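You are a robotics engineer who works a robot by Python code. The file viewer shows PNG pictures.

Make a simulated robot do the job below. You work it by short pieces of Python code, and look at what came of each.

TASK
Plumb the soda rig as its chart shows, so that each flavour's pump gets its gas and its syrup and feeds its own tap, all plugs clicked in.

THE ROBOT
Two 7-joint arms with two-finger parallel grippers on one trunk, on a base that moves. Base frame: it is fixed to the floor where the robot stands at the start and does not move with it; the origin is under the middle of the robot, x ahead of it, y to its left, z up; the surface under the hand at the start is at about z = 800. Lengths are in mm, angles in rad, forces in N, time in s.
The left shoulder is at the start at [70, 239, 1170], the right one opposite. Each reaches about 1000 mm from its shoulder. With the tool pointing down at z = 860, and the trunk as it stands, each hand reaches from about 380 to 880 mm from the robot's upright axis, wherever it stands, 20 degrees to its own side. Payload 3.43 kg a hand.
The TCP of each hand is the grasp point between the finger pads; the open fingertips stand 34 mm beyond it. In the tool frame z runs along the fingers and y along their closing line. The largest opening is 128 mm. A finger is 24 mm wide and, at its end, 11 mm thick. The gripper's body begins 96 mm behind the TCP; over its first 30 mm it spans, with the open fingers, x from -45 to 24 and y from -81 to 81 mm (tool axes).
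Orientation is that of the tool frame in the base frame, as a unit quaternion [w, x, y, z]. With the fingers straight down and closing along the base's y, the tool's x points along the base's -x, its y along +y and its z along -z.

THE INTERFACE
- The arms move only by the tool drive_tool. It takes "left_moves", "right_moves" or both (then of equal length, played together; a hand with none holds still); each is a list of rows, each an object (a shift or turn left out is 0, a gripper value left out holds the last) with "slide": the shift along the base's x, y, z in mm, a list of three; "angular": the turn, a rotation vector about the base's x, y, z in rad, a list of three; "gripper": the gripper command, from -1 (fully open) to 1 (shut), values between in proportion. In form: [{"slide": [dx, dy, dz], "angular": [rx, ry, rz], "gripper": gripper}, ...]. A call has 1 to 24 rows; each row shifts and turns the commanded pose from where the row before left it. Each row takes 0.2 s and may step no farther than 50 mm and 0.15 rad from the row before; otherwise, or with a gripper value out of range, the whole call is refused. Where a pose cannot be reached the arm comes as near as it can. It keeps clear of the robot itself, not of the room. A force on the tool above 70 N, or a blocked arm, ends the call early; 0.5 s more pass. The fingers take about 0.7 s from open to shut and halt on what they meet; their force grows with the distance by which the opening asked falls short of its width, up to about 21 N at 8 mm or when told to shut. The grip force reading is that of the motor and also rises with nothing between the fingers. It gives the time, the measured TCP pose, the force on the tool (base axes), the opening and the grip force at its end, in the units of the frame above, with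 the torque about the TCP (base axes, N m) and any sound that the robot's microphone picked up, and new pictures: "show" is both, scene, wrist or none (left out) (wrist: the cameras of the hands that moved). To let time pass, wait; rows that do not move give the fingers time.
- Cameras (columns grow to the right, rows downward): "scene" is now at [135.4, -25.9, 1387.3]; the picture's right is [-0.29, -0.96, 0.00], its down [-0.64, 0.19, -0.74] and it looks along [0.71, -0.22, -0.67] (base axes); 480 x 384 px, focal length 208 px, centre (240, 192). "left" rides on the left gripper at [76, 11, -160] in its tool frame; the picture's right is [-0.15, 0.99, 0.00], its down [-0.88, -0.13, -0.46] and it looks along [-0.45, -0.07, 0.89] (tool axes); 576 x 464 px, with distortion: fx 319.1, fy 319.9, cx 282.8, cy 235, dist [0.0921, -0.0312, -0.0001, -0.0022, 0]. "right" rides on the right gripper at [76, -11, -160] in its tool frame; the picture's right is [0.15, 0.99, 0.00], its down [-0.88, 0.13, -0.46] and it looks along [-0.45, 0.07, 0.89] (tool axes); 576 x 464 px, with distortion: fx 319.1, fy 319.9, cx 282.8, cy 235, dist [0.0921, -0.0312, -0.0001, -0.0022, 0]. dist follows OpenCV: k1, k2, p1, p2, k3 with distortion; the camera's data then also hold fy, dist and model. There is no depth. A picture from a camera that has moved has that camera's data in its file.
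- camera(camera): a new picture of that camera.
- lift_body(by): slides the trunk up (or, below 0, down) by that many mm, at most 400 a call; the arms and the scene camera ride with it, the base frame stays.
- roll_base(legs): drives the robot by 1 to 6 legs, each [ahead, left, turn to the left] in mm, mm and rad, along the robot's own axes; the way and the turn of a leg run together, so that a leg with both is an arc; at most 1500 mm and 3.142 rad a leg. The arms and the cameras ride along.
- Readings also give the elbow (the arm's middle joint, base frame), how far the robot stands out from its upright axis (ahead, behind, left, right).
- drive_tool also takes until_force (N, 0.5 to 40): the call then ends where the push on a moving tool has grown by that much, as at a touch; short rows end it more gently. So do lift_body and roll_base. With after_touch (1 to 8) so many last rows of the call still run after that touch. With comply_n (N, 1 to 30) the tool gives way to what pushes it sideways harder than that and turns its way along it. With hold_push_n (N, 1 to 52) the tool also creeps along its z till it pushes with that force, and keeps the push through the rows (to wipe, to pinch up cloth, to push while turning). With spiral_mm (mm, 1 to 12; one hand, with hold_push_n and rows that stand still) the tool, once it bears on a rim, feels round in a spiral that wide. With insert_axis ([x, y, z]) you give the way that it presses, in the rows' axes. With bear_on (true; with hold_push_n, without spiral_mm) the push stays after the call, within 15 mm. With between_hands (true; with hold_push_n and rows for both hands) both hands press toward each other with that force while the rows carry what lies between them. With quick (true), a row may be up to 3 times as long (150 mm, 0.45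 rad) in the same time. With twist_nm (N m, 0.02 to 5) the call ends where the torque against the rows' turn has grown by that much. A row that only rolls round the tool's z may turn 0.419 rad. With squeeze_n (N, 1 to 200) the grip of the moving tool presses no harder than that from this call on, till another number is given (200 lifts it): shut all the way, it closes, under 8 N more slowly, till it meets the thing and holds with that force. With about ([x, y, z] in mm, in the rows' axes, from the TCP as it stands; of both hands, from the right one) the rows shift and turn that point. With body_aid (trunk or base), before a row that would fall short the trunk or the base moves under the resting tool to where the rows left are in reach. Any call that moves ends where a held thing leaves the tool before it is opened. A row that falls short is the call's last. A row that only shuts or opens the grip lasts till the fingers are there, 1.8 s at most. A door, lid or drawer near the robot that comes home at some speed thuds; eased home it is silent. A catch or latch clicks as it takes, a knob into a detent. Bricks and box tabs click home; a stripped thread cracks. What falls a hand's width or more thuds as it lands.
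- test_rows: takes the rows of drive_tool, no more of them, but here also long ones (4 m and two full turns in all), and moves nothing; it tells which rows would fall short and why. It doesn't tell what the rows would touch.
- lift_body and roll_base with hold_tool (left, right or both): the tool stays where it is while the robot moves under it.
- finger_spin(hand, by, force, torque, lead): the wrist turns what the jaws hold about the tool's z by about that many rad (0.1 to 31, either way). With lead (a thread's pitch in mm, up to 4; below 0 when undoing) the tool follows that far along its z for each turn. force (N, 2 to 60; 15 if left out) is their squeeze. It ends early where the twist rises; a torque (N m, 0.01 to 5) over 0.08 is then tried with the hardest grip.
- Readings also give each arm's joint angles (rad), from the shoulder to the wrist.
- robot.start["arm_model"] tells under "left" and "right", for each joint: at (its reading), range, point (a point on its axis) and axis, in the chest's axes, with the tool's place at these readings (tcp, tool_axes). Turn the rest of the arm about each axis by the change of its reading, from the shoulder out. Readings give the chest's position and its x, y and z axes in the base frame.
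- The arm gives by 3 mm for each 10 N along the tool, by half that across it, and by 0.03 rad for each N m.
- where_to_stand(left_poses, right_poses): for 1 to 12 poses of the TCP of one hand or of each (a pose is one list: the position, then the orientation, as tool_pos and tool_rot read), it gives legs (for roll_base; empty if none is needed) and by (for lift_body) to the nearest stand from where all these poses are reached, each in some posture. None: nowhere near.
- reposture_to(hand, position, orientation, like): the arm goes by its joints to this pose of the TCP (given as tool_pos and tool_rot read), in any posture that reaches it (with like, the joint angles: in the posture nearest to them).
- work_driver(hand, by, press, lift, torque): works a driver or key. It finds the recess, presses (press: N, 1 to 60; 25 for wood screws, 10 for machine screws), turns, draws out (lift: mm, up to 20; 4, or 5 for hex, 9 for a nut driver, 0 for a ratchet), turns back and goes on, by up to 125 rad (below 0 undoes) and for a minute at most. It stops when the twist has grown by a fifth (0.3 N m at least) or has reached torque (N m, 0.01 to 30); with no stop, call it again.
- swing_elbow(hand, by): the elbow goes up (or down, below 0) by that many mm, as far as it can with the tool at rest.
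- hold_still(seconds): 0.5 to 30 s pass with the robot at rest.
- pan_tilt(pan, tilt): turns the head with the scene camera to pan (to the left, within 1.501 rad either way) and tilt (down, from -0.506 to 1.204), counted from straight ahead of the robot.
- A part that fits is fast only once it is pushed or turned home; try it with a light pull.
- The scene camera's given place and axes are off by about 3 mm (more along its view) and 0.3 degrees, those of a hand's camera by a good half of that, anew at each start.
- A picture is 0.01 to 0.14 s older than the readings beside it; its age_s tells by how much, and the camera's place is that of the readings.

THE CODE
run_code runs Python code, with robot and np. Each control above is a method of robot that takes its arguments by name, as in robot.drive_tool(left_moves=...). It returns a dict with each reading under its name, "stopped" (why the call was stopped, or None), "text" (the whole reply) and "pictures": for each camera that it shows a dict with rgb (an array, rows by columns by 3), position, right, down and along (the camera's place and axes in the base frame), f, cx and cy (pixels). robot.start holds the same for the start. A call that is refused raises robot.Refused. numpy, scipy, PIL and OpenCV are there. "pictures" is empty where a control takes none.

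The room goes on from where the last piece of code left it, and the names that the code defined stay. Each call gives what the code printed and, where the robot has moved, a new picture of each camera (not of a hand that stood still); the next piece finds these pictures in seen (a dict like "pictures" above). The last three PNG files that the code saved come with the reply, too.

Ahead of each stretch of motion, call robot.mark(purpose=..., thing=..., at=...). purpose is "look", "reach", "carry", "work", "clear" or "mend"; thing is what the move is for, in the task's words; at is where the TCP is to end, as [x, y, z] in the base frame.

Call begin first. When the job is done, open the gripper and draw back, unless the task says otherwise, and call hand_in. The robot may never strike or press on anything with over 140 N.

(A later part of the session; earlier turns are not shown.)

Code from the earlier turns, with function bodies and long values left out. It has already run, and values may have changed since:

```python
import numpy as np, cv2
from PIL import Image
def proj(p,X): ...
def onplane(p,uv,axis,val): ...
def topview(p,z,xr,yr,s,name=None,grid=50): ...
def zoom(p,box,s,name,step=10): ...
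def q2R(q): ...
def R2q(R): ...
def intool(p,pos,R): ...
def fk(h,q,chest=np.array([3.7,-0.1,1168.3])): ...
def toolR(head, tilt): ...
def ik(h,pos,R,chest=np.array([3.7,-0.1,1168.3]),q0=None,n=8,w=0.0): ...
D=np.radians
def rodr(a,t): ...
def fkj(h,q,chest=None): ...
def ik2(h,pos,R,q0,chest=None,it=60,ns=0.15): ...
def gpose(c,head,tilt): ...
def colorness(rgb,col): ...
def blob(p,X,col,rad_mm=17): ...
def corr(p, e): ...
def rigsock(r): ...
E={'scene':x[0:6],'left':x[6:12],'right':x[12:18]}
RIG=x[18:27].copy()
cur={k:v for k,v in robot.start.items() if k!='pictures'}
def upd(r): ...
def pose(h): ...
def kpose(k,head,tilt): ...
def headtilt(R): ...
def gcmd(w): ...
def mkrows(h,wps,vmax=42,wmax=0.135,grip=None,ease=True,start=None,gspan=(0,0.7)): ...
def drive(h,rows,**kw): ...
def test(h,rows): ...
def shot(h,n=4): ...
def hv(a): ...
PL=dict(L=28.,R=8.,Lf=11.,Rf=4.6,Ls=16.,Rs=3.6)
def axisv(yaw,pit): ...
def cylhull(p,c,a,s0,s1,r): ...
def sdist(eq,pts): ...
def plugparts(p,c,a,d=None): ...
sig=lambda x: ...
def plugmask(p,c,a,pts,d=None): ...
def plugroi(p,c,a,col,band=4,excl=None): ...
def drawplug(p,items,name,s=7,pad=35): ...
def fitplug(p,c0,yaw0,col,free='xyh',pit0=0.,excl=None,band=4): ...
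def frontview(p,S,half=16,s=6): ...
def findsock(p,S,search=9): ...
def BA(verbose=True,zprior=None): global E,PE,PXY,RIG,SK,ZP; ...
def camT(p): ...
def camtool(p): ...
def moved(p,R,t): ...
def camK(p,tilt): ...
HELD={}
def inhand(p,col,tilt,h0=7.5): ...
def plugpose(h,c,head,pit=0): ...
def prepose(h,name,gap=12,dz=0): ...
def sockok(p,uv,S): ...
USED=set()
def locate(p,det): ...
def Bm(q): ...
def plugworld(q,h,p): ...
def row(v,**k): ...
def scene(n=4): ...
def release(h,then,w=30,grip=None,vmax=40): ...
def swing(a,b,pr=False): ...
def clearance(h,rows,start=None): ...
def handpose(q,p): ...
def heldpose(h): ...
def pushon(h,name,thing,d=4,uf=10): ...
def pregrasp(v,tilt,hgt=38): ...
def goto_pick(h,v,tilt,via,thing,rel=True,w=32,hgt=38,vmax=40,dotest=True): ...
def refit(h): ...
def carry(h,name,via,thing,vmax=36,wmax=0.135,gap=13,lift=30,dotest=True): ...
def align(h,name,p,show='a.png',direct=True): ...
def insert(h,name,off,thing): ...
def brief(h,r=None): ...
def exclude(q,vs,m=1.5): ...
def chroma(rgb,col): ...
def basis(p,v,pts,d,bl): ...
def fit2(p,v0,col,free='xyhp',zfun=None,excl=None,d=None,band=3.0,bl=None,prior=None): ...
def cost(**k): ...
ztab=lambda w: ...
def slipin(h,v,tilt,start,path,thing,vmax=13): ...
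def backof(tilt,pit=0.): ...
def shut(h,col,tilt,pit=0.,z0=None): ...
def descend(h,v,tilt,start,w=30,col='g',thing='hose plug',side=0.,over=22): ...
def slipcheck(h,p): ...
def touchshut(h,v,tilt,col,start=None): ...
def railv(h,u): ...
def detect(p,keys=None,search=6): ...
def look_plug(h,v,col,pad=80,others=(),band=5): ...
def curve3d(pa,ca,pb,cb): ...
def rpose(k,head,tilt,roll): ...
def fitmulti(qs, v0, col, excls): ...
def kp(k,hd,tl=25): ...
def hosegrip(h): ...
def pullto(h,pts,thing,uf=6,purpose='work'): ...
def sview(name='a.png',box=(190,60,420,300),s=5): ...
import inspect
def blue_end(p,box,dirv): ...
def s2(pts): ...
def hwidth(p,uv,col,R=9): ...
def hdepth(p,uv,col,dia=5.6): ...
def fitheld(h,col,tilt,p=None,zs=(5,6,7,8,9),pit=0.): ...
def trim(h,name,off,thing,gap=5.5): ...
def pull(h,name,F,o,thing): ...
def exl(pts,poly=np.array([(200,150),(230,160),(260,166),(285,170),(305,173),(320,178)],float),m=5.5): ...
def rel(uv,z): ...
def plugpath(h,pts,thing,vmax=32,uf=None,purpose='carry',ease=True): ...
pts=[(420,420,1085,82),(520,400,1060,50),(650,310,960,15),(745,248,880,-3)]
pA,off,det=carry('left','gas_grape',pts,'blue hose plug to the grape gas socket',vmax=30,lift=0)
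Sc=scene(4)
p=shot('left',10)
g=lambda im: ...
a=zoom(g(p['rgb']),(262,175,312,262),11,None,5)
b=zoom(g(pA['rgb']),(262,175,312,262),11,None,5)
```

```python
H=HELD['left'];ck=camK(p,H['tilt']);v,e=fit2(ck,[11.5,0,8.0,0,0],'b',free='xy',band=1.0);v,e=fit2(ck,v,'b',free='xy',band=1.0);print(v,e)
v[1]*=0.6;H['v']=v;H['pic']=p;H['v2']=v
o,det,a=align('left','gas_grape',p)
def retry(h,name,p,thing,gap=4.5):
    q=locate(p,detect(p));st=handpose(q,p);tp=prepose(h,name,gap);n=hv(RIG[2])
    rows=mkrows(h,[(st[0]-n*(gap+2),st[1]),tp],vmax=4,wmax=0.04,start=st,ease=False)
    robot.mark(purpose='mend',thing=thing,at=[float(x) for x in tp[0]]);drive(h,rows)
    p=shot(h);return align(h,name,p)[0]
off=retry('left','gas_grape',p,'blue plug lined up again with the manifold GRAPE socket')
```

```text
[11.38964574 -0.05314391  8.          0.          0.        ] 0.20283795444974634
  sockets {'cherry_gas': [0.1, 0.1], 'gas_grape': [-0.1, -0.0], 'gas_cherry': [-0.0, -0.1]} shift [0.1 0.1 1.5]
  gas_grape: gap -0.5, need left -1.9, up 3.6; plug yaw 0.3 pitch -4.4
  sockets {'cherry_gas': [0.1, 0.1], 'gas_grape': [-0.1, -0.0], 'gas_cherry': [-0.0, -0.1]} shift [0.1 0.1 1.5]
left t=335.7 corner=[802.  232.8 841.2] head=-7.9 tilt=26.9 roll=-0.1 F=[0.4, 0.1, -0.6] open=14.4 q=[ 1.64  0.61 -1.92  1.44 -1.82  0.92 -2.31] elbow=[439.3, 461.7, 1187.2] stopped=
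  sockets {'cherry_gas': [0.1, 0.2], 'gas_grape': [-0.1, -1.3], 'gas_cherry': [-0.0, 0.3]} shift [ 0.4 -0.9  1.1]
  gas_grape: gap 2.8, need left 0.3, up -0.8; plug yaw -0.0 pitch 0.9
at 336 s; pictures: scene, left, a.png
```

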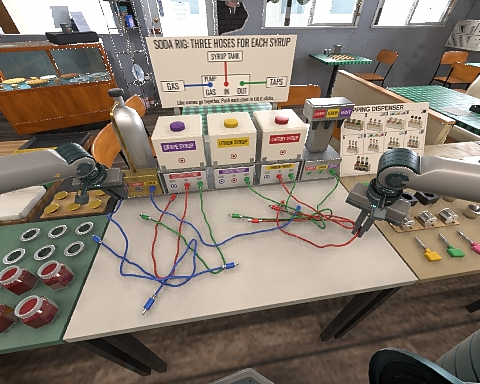

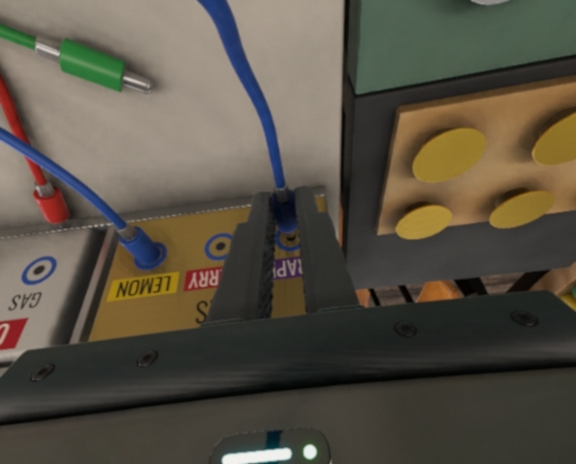

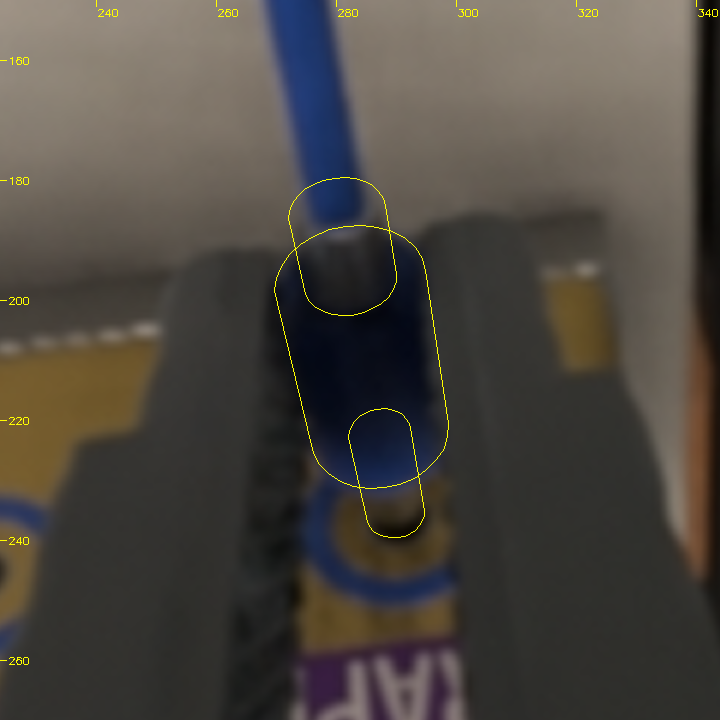

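```python
off[2]=-1.0
print(insert('left','gas_grape',off,'blue plug into the manifold GRAPE socket'),USED)
```

```text
left t=338.9 corner=[818.  231.7 841. ] head=-7.9 tilt=25.7 roll=-0.1 F=[-6.1, 1.7, 2.0] open=14.4 q=[ 1.63  0.57 -1.9   1.34 -1.76  0.94 -2.4 ] elbow=[445.3, 441.4, 1184.7] stopped=stopped in row 10 (left hand): the force on the tool changed by as much as was asked; the 
   extra {'heard': 'snap'}
  sockets {'cherry_gas': [0.2, 0.1], 'gas_cherry': [-0.2, -0.1]} shift [-0.6  0.2  1.1]
  gas_grape: gap -14.3, need left -0.0, up -0.4; plug yaw -0.1 pitch -0.3
  heard snap push 6.3
left t=340.0 corner=[817.3 232.3 841.6] head=-7.9 tilt=27.4 roll=-0.1 F=[9.5, -0.3, -1.6] open=14.3 q=[ 1.63  0.58 -1.91  1.38 -1.81  0.92 -2.35] elbow=[442.5, 451.2, 1180.9] stopped=
  sockets {'cherry_gas': [0.2, 0.1], 'gas_cherry': [-0.3, -0.0]} shift [-1.   0.3  1.2]
  gas_grape: gap -13.3, need left -0.3, up -1.5; plug yaw 0.2 pitch 1.3
  pull 9.5 N, moved out 1.0 heard None force stop False
True {'cherry_in', 'cherry_out', 'lemon_out', 'lemon_in', 'grape_out', 'gas_grape', 'tap_grape', 'gas_lemon'}
at 340 s; pictures: scene, left, a.png
```

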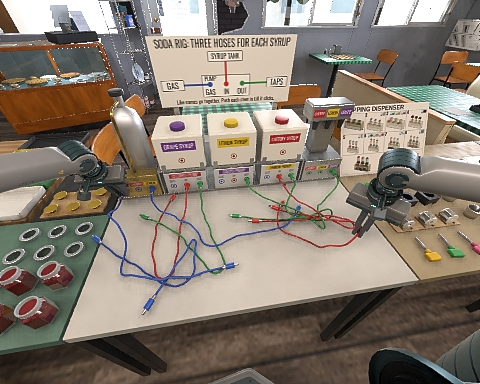

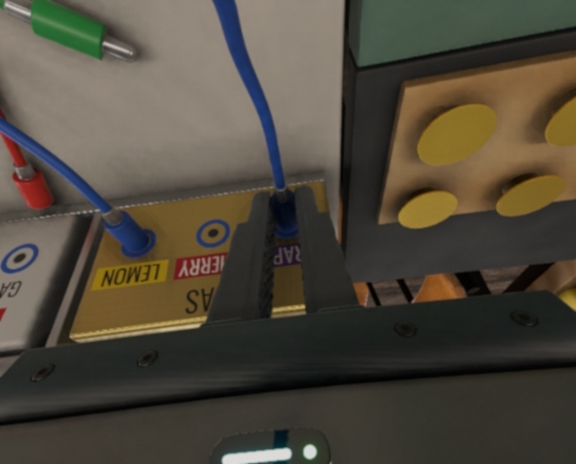

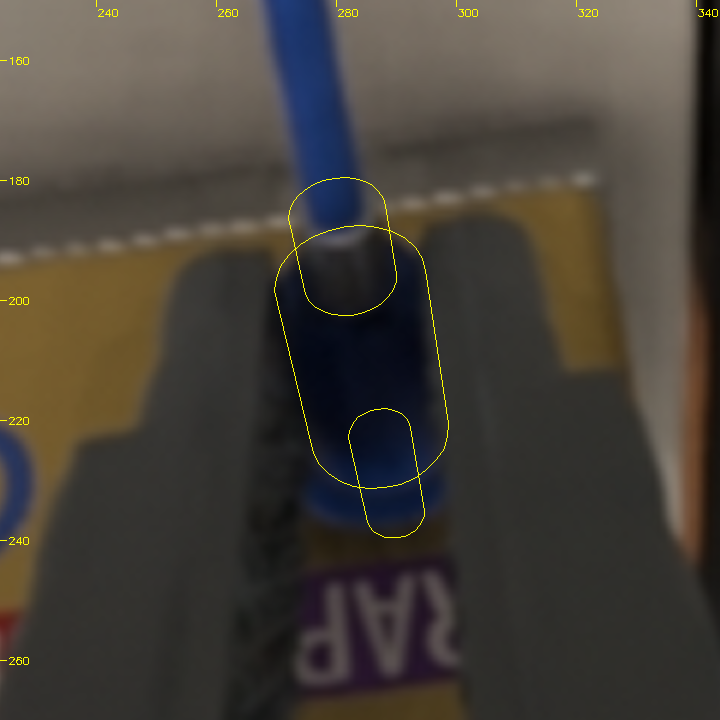

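```python
def pull(h,name,F,o,thing,extra=2.0):
    n=hv(RIG[2]);robot.mark(purpose='work',thing='light pull: '+thing,at=[float(x) for x in pose(h)[0]])
    d=0.5*max(F,0)+extra+(0.6 if F>10 else 0);k=max(2,int(np.ceil(d/1.8)))
    r=drive(h,[row(-n*d/k)]*k,until_force=float(max(F,0)+4))
    p=shot(h);o2,_,_=align(h,name,p);F2=np.array(cur[h+'_ft_force'])@n
    print('  pull',round(F2,1),'N, moved out',round(o2[0]-o[0],1),'heard',r.get('heard'),'force stop',bool(r['stopped']))
    ok=(F2>1.5 or bool(r['stopped'])) and o2[0]-o[0]<1.2
    if ok: USED.add(name)
    return ok
Sc=scene(6);zoom(Sc,(215,250,255,280),20,'c.png',5)
v=np.array([447,-87,809,D(-93),0.]);T=D(28)
wps=[kpose((690,190,930),D(-22),D(28)),kpose((520,30,900),D(-68),T),pregrasp(v,T,42)]
rows=mkrows('left',wps);test('left',rows);
for tl in(20,28,36): test('left',mkrows('left',wps[:2]+[pregrasp(v,D(tl),0)]))
```

```text
test: every row is in reach
test: every row is in reach
test: every row is in reach
test: every row is in reach
at 340 s; pictures: scene, c.png
```

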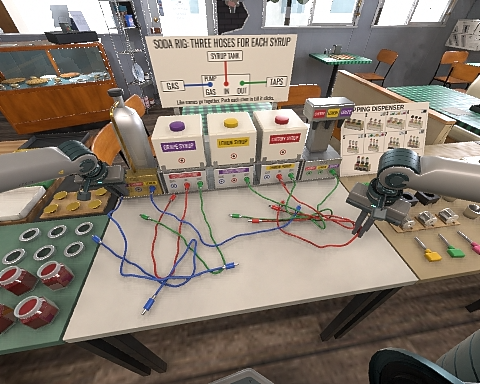

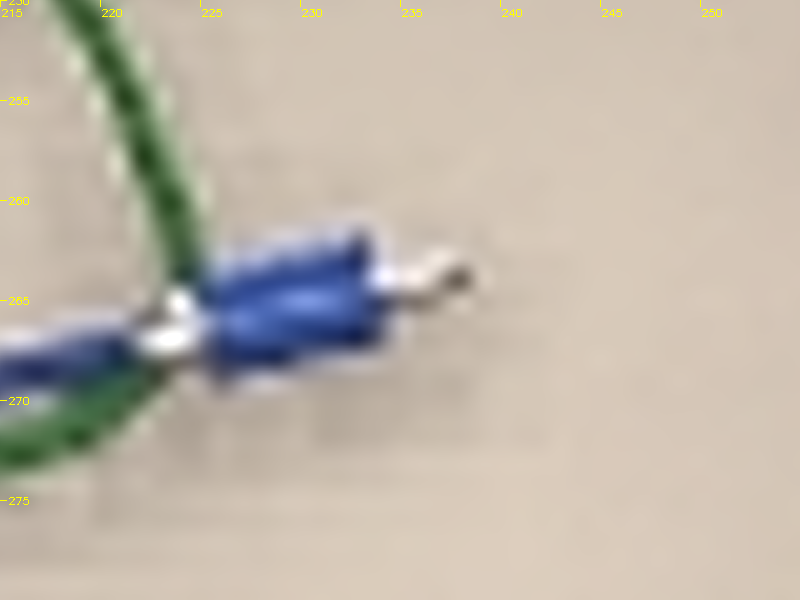

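```python
r=goto_pick('left',v,T,[(690,190,930,-22,28),(520,30,900,-68,28)],'blue hose plug for grape pump GAS',rel=True,w=28,hgt=42,vmax=45)
p=shot('left',8);q=locate(p,detect(p));hp=handpose(q,p)
vb,e=fitplug(q,[444,-87,810],D(-92),'b',band=5);vb,e=fitplug(q,vb[:3],vb[3],'b');
for z in(808,811,814,817):
    c=onplane(q,proj(q,vb[:3]),2,z);u,e=fit2(q,[*c,vb[3],0],'b');u,e=fit2(q,u,'b');print(z,u[:3].round(1),np.degrees(u[3:]).round(1),round(e,4),'scene',proj(Sc,u[:3]).round(1))
vb,e=fit2(q,vb,'b',zfun=ztab);vb,e=fit2(q,vb,'b',zfun=ztab);print(vb[:3].round(1),np.degrees(vb[3:]).round(1),e)
drawplug(q,[(vb[:3],axisv(vb[3],vb[4]))],'b.png',s=6,pad=70);
```

```text
15 rows
  body clear of rig face 38, of table 152
test: every row is in reach
left t=341.8 corner=[817.4 230.4 841.5] head=-7.8 tilt=27.2 roll=0.1 F=[-0.2, -0.7, 0.3] open=31.4 q=[ 1.63  0.58 -1.91  1.37 -1.81  0.92 -2.35] elbow=[447.4, 448.9, 1182.7] stopped=
left t=345.5 corner=[442.1 -71.1 842.3] head=-93.3 tilt=27.5 roll=-0.2 F=[-0.1, 0.3, 0.3] open=28.8 q=[ 1.64  0.37 -1.89  2.14 -1.76  0.82 -2.96] elbow=[479.9, 366.0, 1184.5] stopped=
  sockets {} shift [0. 0. 0.]
808 [445.8 -88.2 808. ] [-90.9  -0.1] 0.0725 scene [229.7 265.1]
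811 [446.1 -85.2 811. ] [-91.   -1.3] 0.0773 scene [228.7 264.8]
814 [446.3 -82.3 814. ] [-91.   -2.5] 0.0833 scene [227.6 264.4]
817 [446.6 -79.3 817. ] [-91.1  -3.6] 0.089 scene [226.6 264.1]
[445.8 -88.3 807.9] [-90.9  -0. ] 0.07239790244230865
at 346 s; pictures: scene, left, b.png
```

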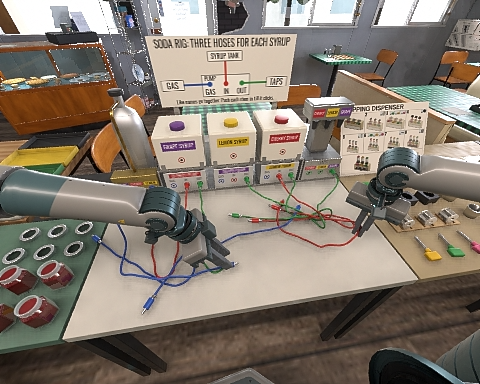

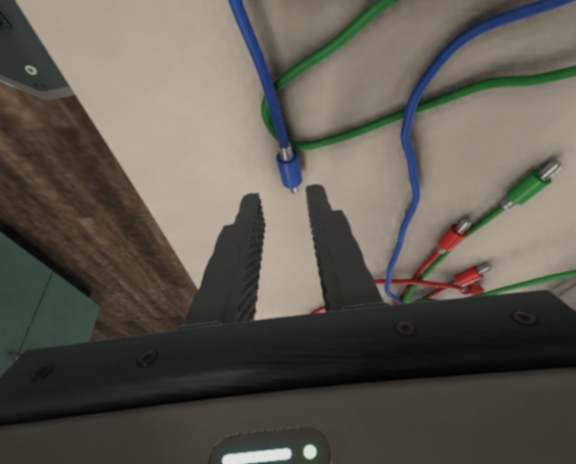

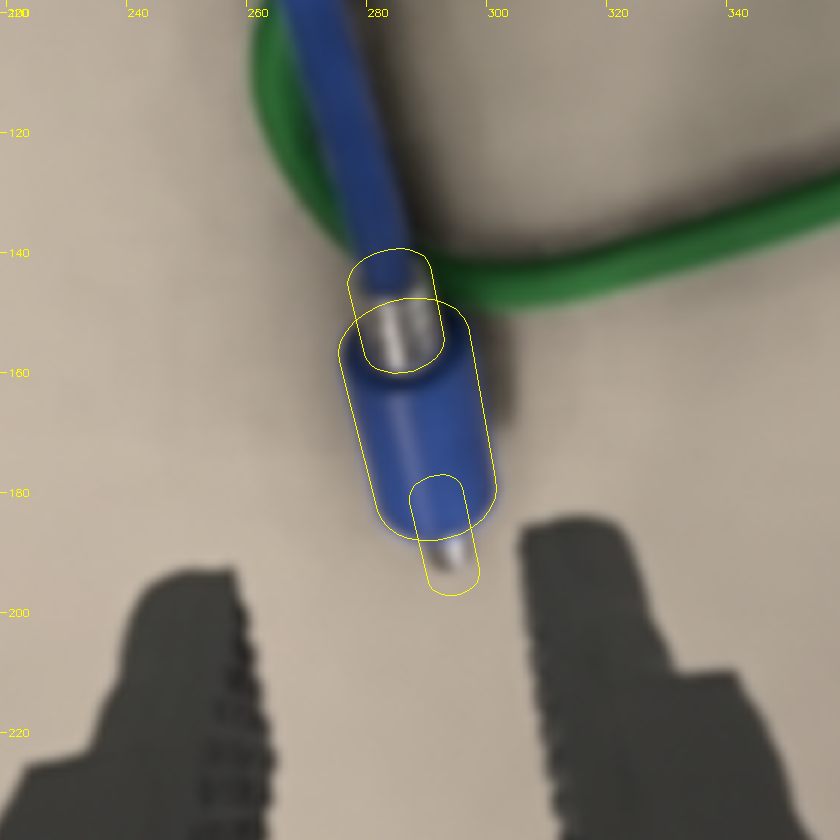

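```python
slipin('left',vb,T,hp,[(-7,0,22,28),(-7,0,3.5,28),(-11.5,0,3.2,28)],'blue hose plug for grape pump GAS',vmax=14)
vb[4]=0
ok=touchshut('left',vb,T,'b');print(ok)
pB,out=fitheld('left','b',T,zs=(7.7,8.2,8.7))
```

```text
body clear of rig face 270, of table 112
left t=347.1 corner=[446.6 -77.6 803.5] head=-90.9 tilt=28.2 roll=-0.1 F=[0.8, 0.0, 0.2] open=28.8 q=[ 1.56  0.35 -1.93  2.11 -1.9   0.79 -2.87] elbow=[480.7, 359.2, 1153.2] stopped=
left t=349.4 corner=[448.4 -77.9 802.6] head=-90.9 tilt=28.0 roll=-0.1 F=[-0.4, -0.1, 0.6] open=28.8 q=[ 1.56  0.35 -1.93  2.1  -1.9   0.79 -2.88] elbow=[480.7, 359.2, 1153.2] stopped=
   extra {'a touch in row 3; it went on from row 5': ''}
left t=350.2 corner=[448.7 -77.9 802.9] head=-90.9 tilt=28.0 roll=-0.1 F=[-1.2, -1.0, 0.3] open=14.9 q=[ 1.56  0.35 -1.93  2.1  -1.89  0.79 -2.88] elbow=[481.6, 356.8, 1153.9] stopped=
in hand (from corner): [ 6.41 -0.32  7.7 ] pitch 0.0 fit 0.101 | free [ 6.3 -0.2  7.7] [ 0.3 -2.3] 0.092
True
   7.7 [ 6.3 -0.2  7.7] [ 0.3 -2.2] 0.0925
   8.2 [ 5.7 -0.1  8.2] [ 0.2 -2.4] 0.0939
   8.7 [ 5.1 -0.1  8.7] [ 0.2 -2.6] 0.0954
at 350 s; pictures: scene, left, a.png
```

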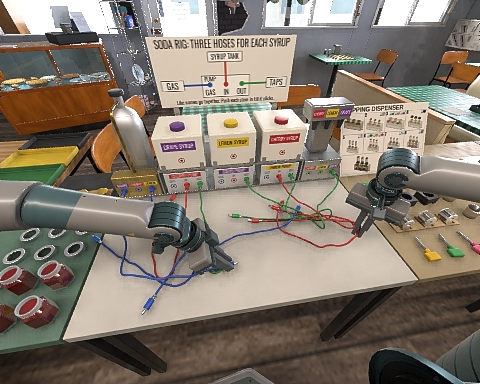

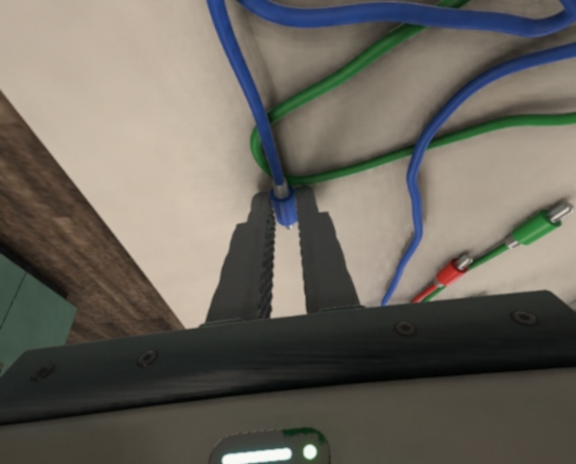

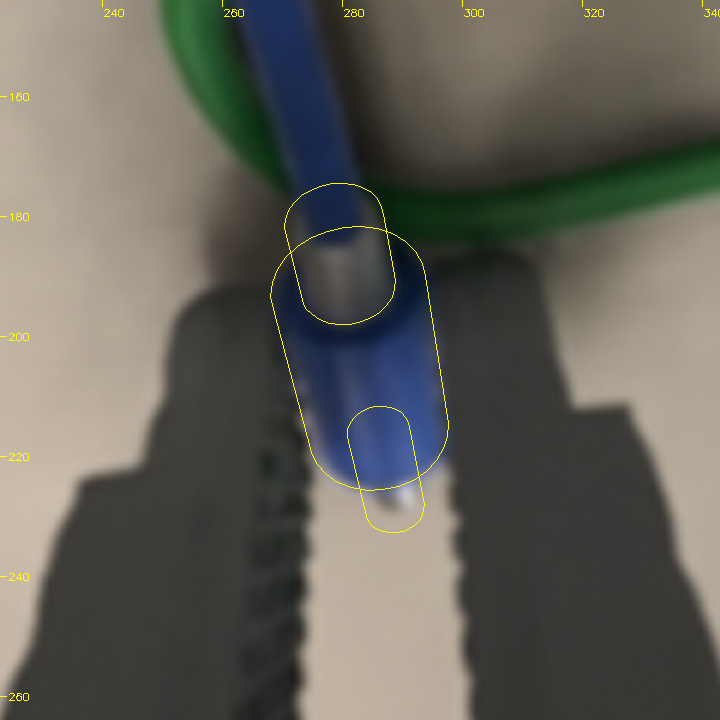

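```python
ck=camK(pB,T);v,e=fit2(ck,[8.3,0,6.0,0,D(-5)],'b',free='xy',band=1.5);print(v,e);v[1]*=0.6;HELD['left']['v']=v
pA,off,det=carry('left','grape_gas',[(520,-75,885,-62),(630,-70,900,-35),(710,-120,870,-14)],'blue hose plug to grape pump GAS',vmax=30,lift=40)
Sc=scene(4);topview(Sc,803,(230,900),(-700,420),1.1,'b.png');
```

```text
[ 8.50472411 -0.28341317  6.          0.         -0.08726646] 0.1071109430670566
16 rows
  body clear of rig face 72, of table 123
test: every row is in reach
left t=353.9 corner=[ 740.7 -137.3  844. ] head=-7.6 tilt=33.1 roll=0.1 F=[0.1, -0.2, 0.2] open=14.9 q=[ 1.5  -0.02 -1.73  1.32 -2.18  1.24 -1.78] elbow=[497.1, 200.8, 1135.4] stopped=
  in hand now [ 9.6 -0.1  6. ] [0.5 1.2] was [ 6.3 -0.2  7.7] [ 0.3 -2.3] fit 0.18
  sockets {'grape_gas': [-0.0, -0.0], 'lemon_gas': [0.0, 0.1]} shift [0.4 0.6 0.3]
  grape_gas: gap 13.9, need left -0.3, up -1.7; plug yaw 0.2 pitch 0.1
at 354 s; pictures: scene, left, c.png, a.png, b.png
```

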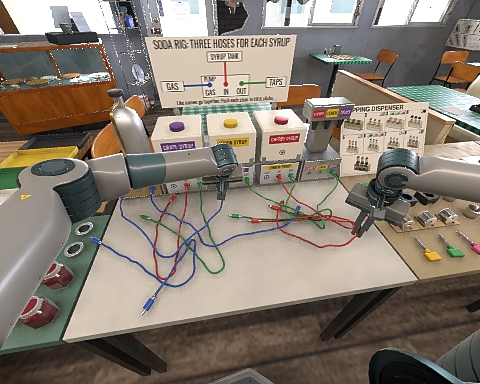

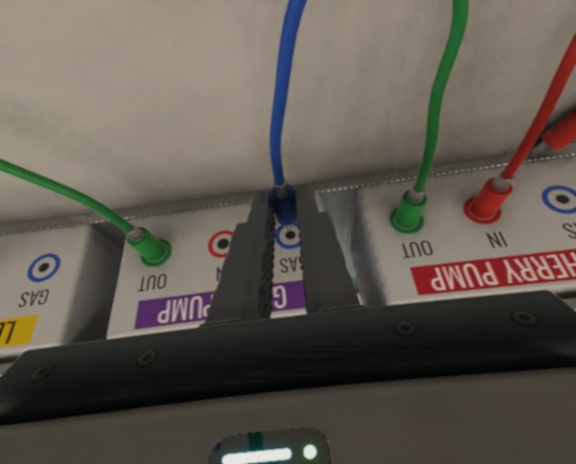

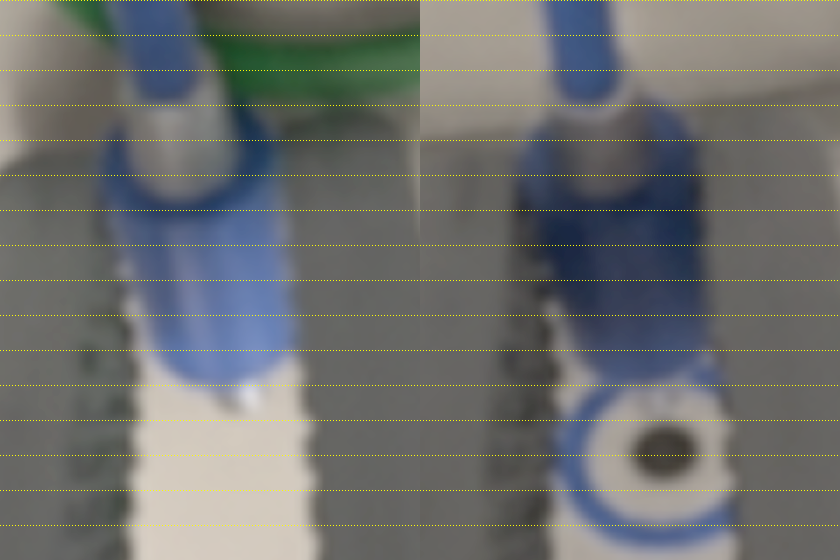

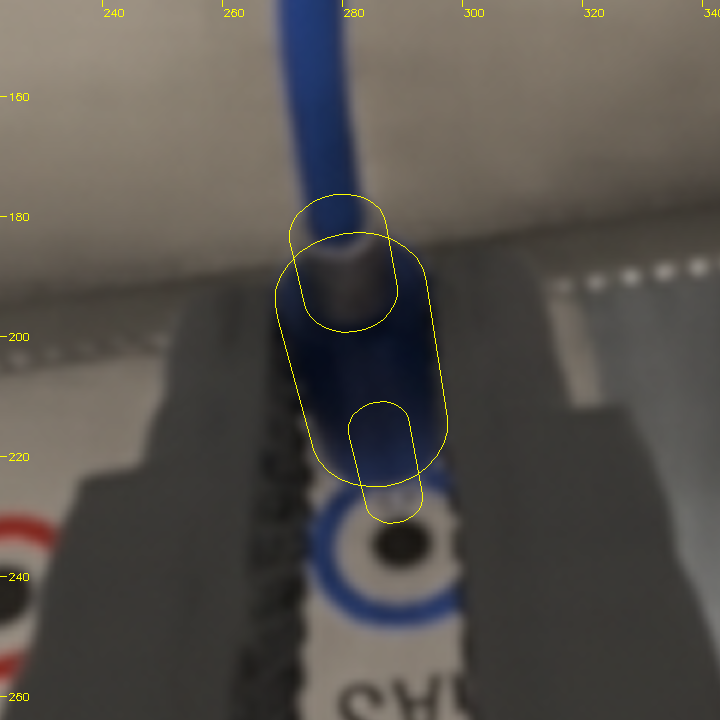

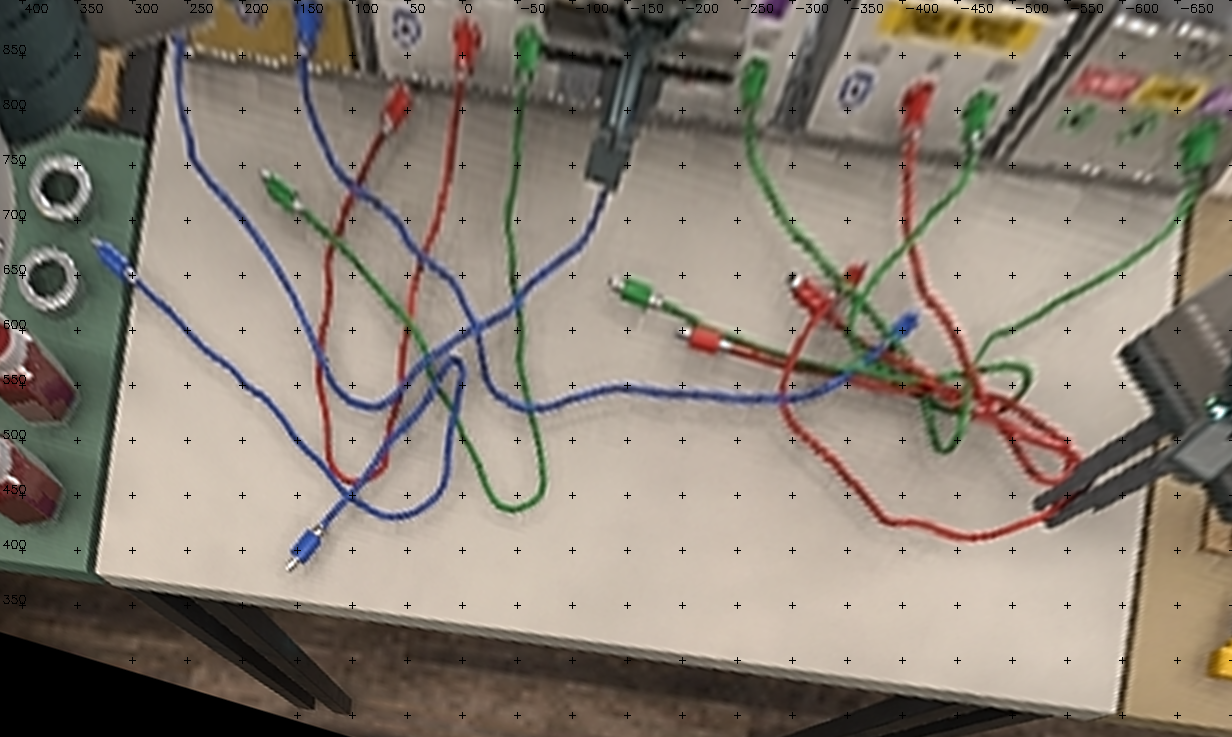

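```python
off=trim('left','grape_gas',off,'blue hose plug to grape pump GAS')
if np.hypot(off[1],off[2])<2.5: print(insert('left','grape_gas',off,'blue plug into grape pump GAS'),USED)
```

```text
left t=354.8 corner=[ 750.7 -135.6  842. ] head=-7.7 tilt=33.3 roll=0.0 F=[0.0, 0.2, -0.4] open=14.9 q=[ 1.5  -0.02 -1.73  1.29 -2.17  1.22 -1.8 ] elbow=[495.4, 198.3, 1134.7] stopped=
  sockets {'grape_in': [-0.1, -0.1], 'lemon_gas': [0.1, 0.1]} shift [-0.4  0.2  0.5]
  grape_gas: gap 5.2, need left -1.6, up -0.0; plug yaw 0.2 pitch 0.2
left t=357.5 corner=[ 768.2 -141.2  844.7] head=-7.4 tilt=32.0 roll=0.4 F=[-5.4, 2.2, 1.7] open=14.9 q=[ 1.5  -0.06 -1.72  1.17 -2.12  1.2  -1.89] elbow=[496.5, 180.5, 1137.1] stopped=stopped in row 10 (left hand): the force on the tool changed by as much as was asked; the 
   extra {'heard': 'snap'}
  sockets {'grape_in': [-0.0, -0.0]} shift [-0.1 -0.7 -0. ]
  grape_gas: gap -13.1, need left 0.0, up -0.2; plug yaw 0.3 pitch -1.2
  heard snap push 5.7
NOT SEATED?
False {'cherry_in', 'cherry_out', 'lemon_out', 'lemon_in', 'grape_out', 'gas_grape', 'tap_grape', 'gas_lemon'}
at 358 s; pictures: scene, left, a.png
```

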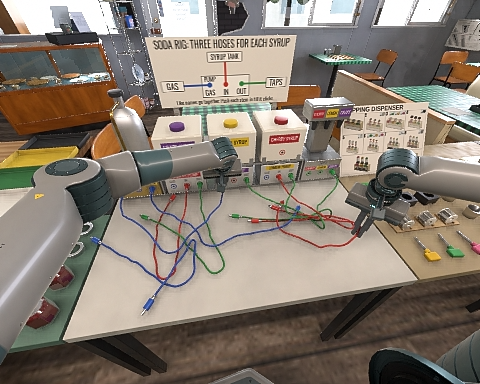

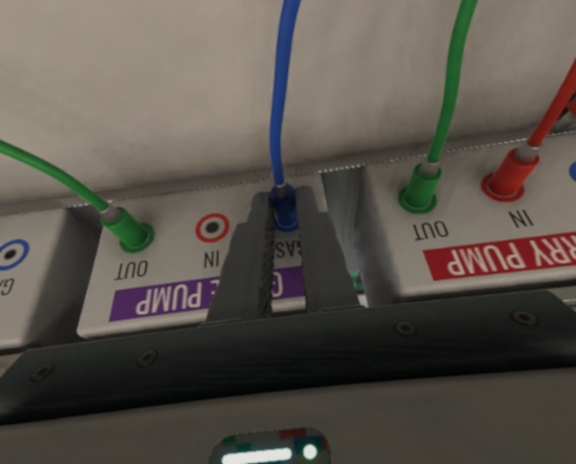

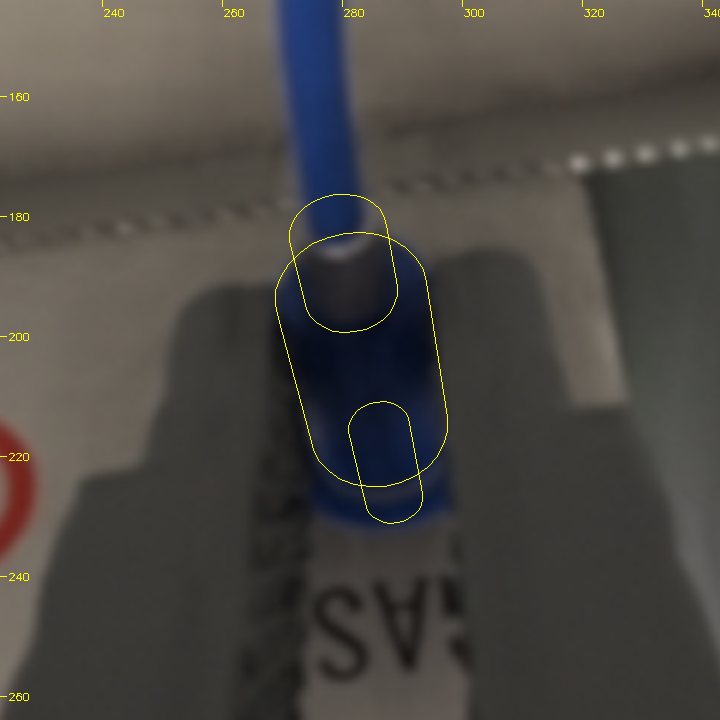

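```python
print(pull('left','grape_gas',5.7,np.array([-13.1,0,0]),'blue plug in grape pump GAS'),USED)
```

```text
left t=358.4 corner=[ 770.  -141.4  842.7] head=-7.7 tilt=33.2 roll=0.4 F=[5.6, 0.3, 1.4] open=14.9 q=[ 1.5  -0.05 -1.73  1.2  -2.15  1.19 -1.86] elbow=[494.8, 185.8, 1136.1] stopped=
  sockets {'grape_in': [-0.1, -0.0], 'lemon_gas': [0.1, 0.0]} shift [ 0.2 -0.2  1.5]
  grape_gas: gap -14.0, need left 0.3, up 0.4; plug yaw 0.1 pitch 0.2
  pull 5.5 N, moved out -0.9 heard None force stop False
True {'grape_gas', 'cherry_in', 'cherry_out', 'lemon_out', 'lemon_in', 'grape_out', 'gas_grape', 'tap_grape', 'gas_lemon'}
at 358 s; pictures: scene, a.png
```

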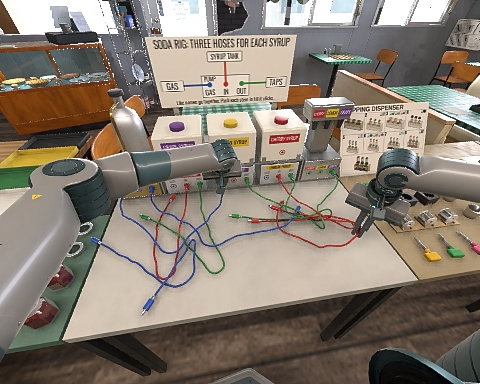

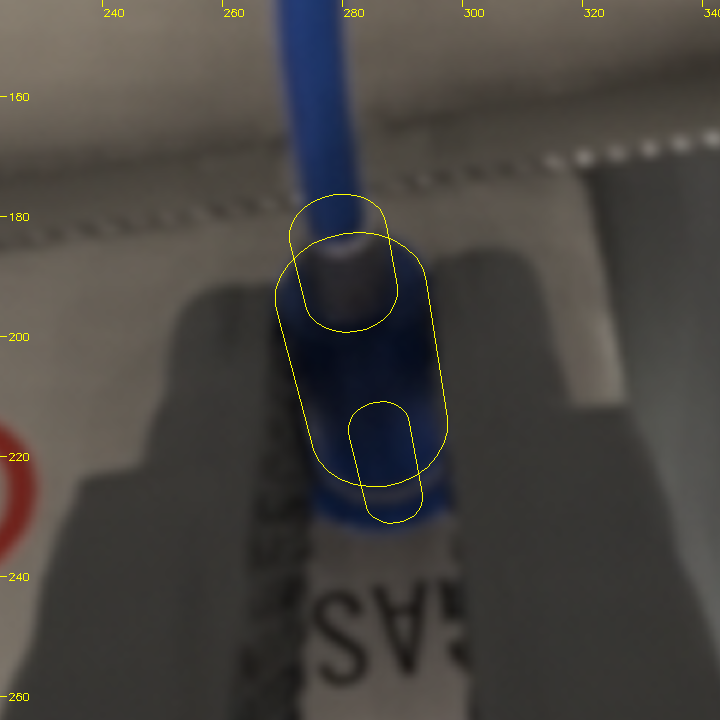

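```python
H8=shot('right',8);zoom(H8,(300,120,576,330),4.5,'a.png',20)
Sc=scene(8);zoom(Sc,(222,175,372,265),8,'b.png',0);
```

```text
at 358 s; pictures: a.png, b.png
```

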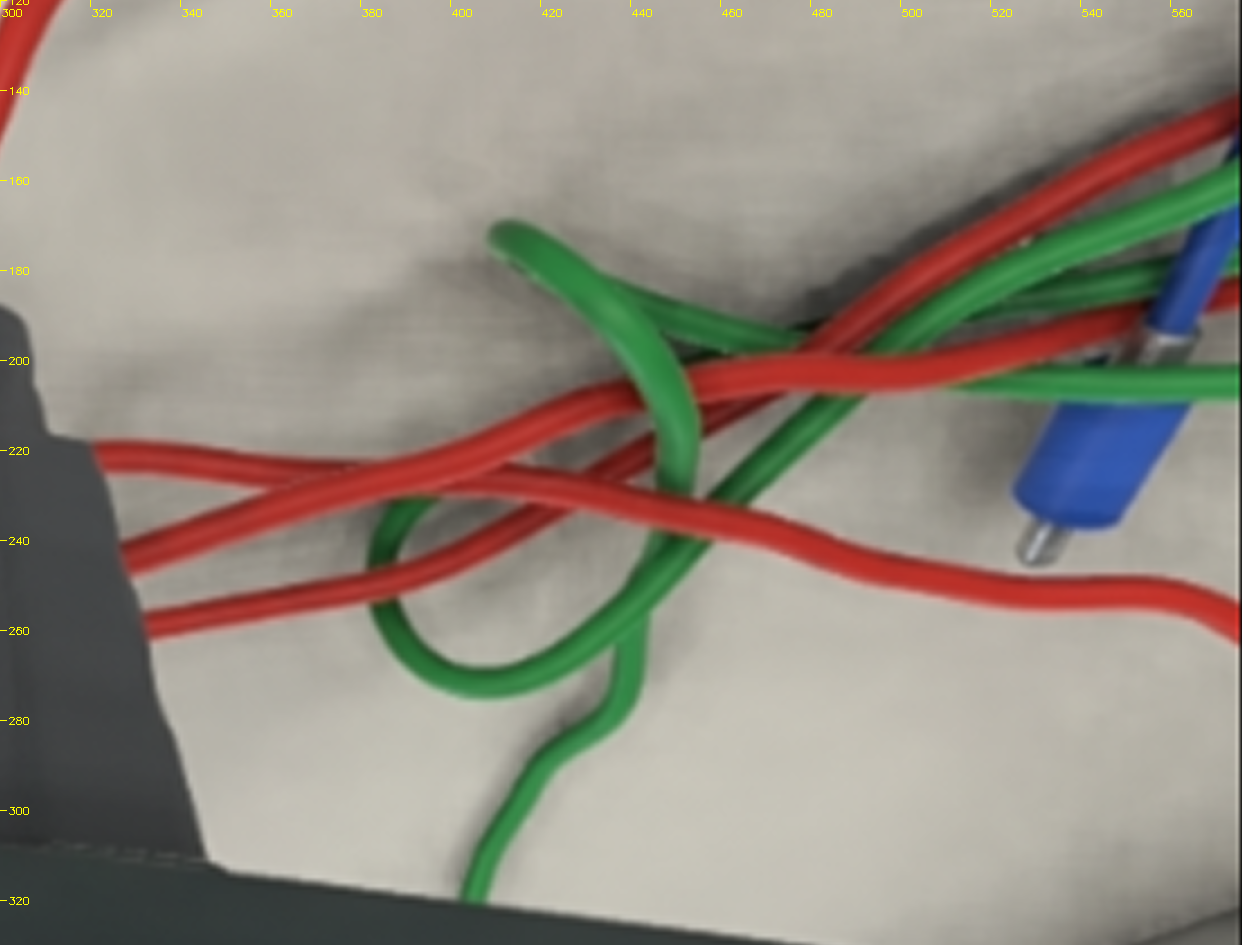

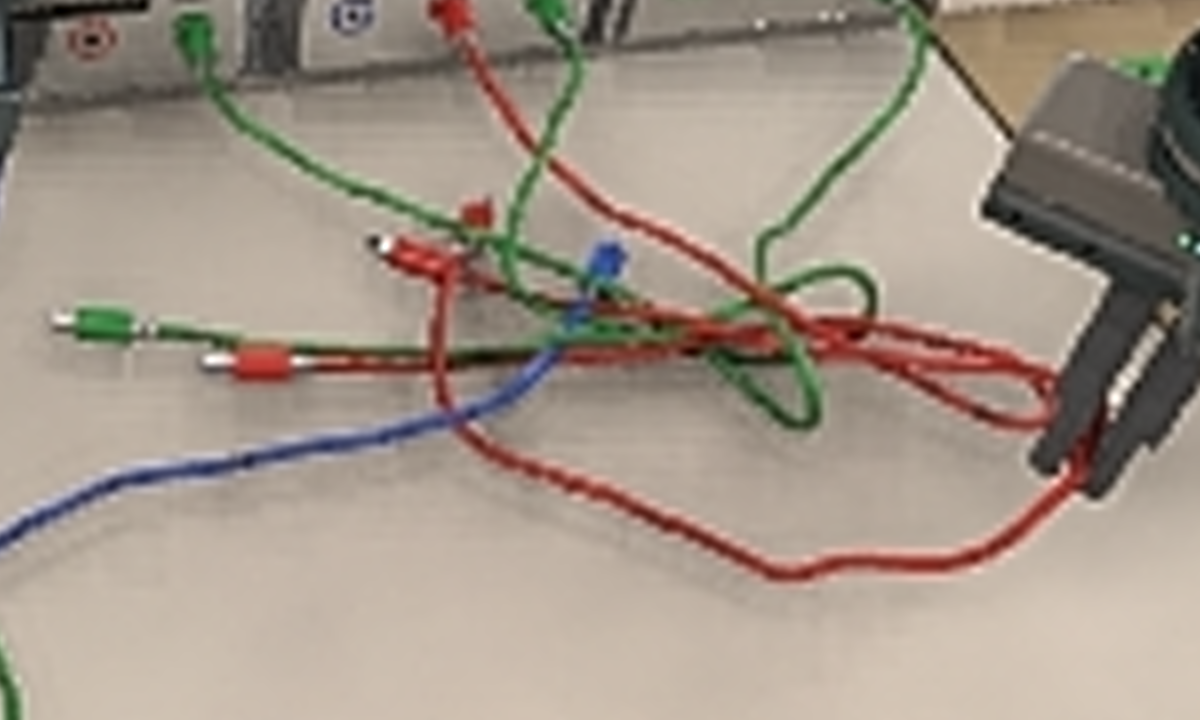

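```python
tp=kpose((600,400,1000),D(-10),D(25))
rows=release('left',[kpose((680,-90,930),D(-8),D(32)),kpose((625,200,985),D(-10),D(28)),tp],w=30,vmax=46)
clearance('left',rows[1:]);t=test('left',rows[1:]);assert 'every row is in reach' in t['text']
robot.mark(purpose='clear',thing='blue plug in grape pump GAS',at=[float(x) for x in tp[0]])
drive('left',rows[:1]);drive('left',rows[1:])
r=pullto('right',[(392,-560,885,-85,10),(378,-640,925,-105,12)],'red hose drawn out of the heap',uf=5)
Sc=scene(4);topview(Sc,803,(230,900),(-760,360),1.1,'b.png');zoom(Sc,(222,165,392,275),7,'a.png',0);
```

```text
body clear of rig face 50, of table 164
test: every row is in reach
left t=359.8 corner=[ 769.1 -140.4  842.6] head=-7.9 tilt=32.7 roll=0.3 F=[0.3, 0.0, -0.2] open=30.0 q=[ 1.5  -0.05 -1.72  1.19 -2.14  1.19 -1.87] elbow=[492.7, 184.2, 1133.5] stopped=
left t=363.7 corner=[595.3 401.5 998.7] head=-10.1 tilt=24.8 roll=-0.6 F=[-0.2, -1.0, 0.1] open=30.0 q=[ 1.76  1.25 -1.57  2.03 -1.68  1.34 -2.52] elbow=[233.9, 636.9, 1200.1] stopped=
  body clear of rig face 247, of table 187
test: every row is in reach
right t=372.1 corner=[ 378.3 -639.3  924. ] head=-105.0 tilt=11.9 roll=0.0 F=[0.0, 0.5, 0.4] open=5.2 q=[ 1.47  1.68 -1.42  1.99  1.42 -1.72  2.13] elbow=[55.3, -668.6, 1178.9] stopped=
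at 372 s; pictures: scene, right, left, b.png, a.png
```

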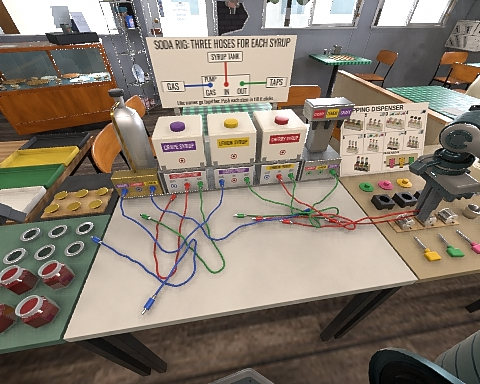

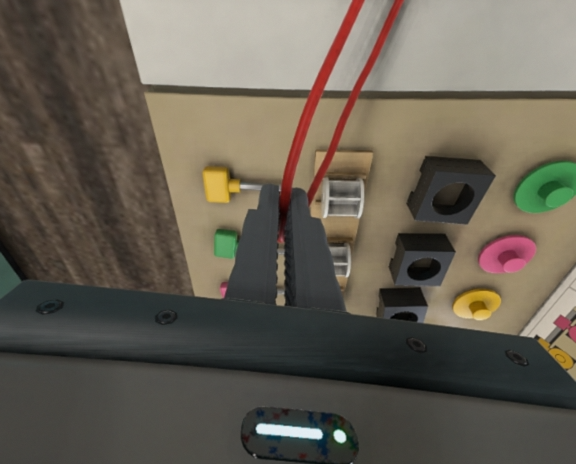

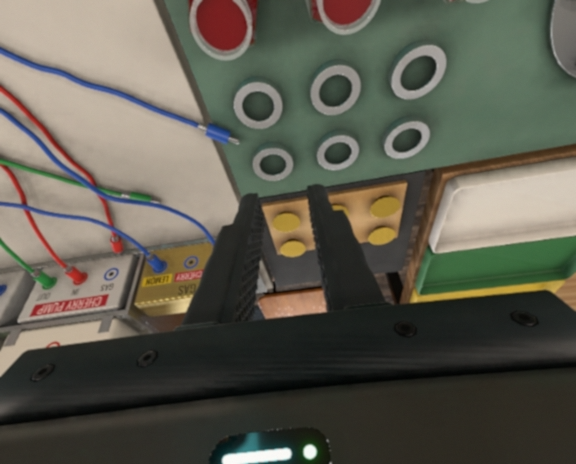

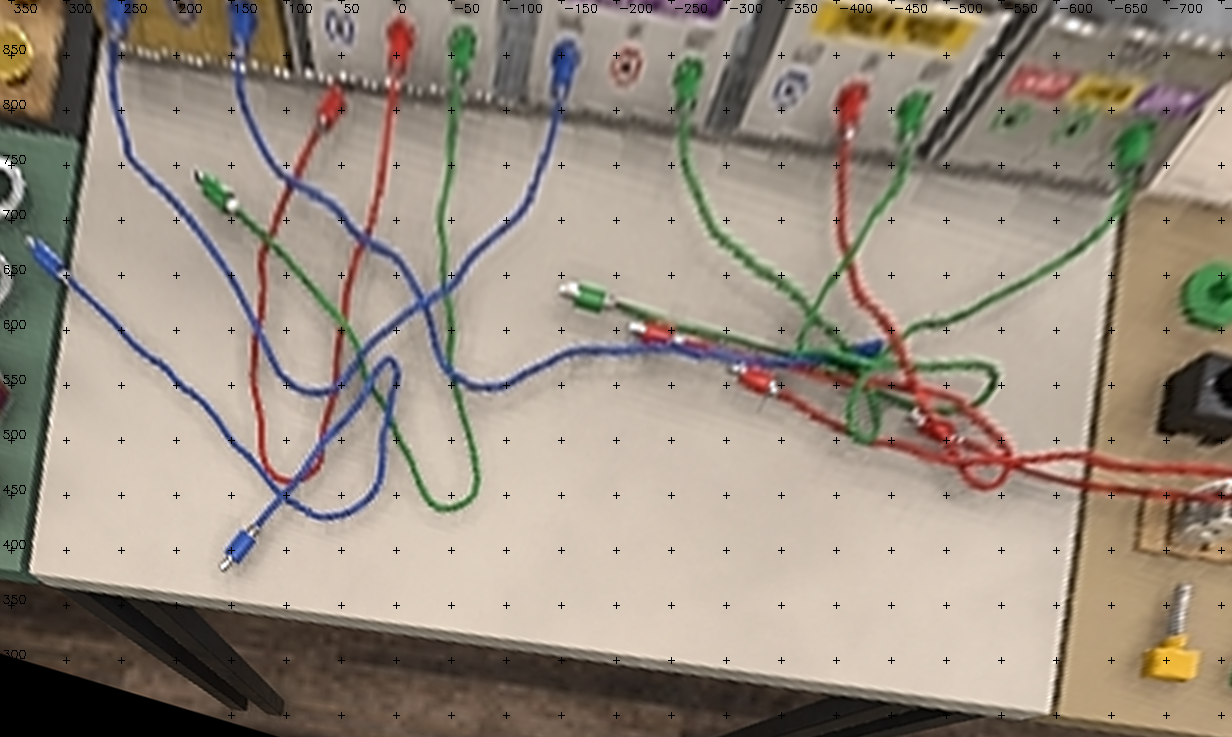

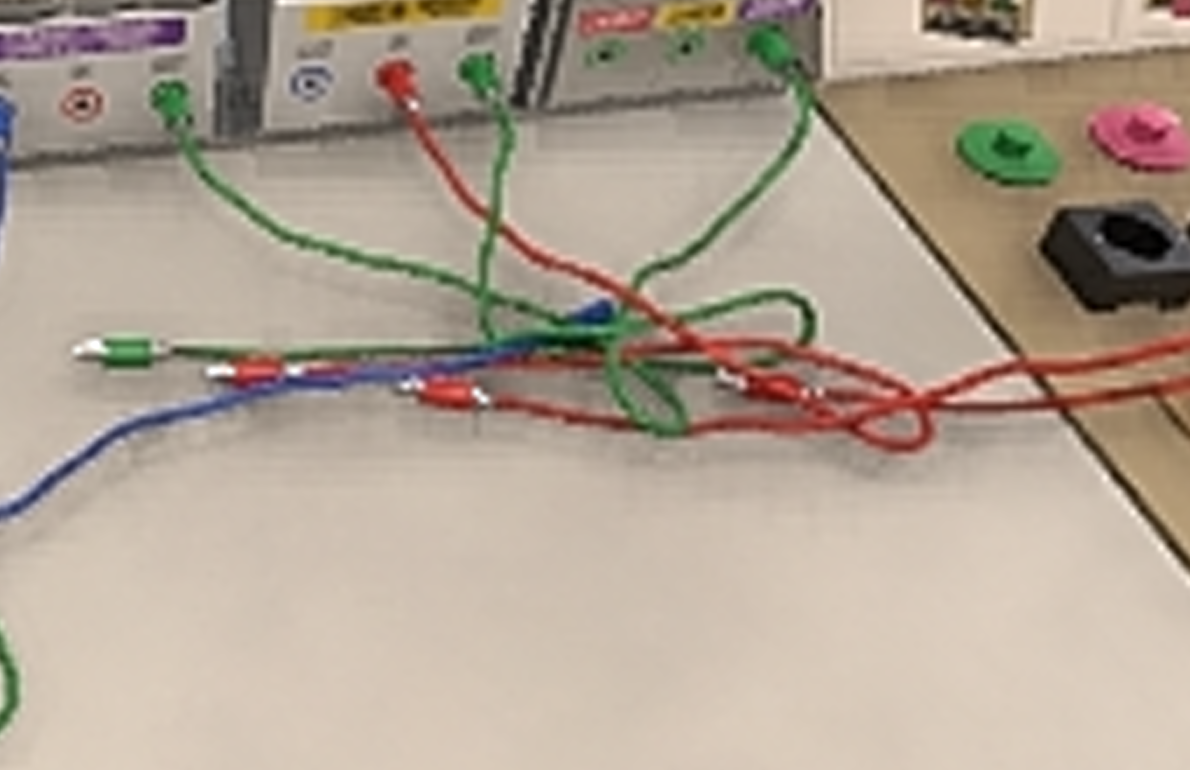

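```python
P=[(350,-590,1050,-85,15),(385,-470,1180,-40,25),(430,-290,1255,15,38),(455,-165,1265,45,45)]
wps=[kpose(x[:3],D(x[3]),D(x[4])) for x in P]
rows=mkrows('right',wps,vmax=34);print(len(rows));clearance('right',rows);t=test('right',rows);assert 'every row is in reach' in t['text']
robot.mark(purpose='carry',thing='red hose to the free front of the table',at=[float(x) for x in wps[-1][0]])
drive('right',rows)
a=corr(shot('scene',1),E['scene']);Image.fromarray(cv2.resize(a['rgb'],None,fx=2.4,fy=2.4,interpolation=cv2.INTER_CUBIC)).save('a.png')
```

```text
23
  body clear of rig face 261, of table 262
test: every row is in reach
right t=377.8 corner=[ 452.6 -165.4 1268.5] head=45.2 tilt=45.0 roll=0.0 F=[0.8, 0.2, -0.2] open=5.2 q=[-0.21  2.17  0.94  2.26  2.17 -0.88  0.38] elbow=[142.3, -578.8, 1424.3] stopped=
at 378 s; pictures: scene, right, a.png
```

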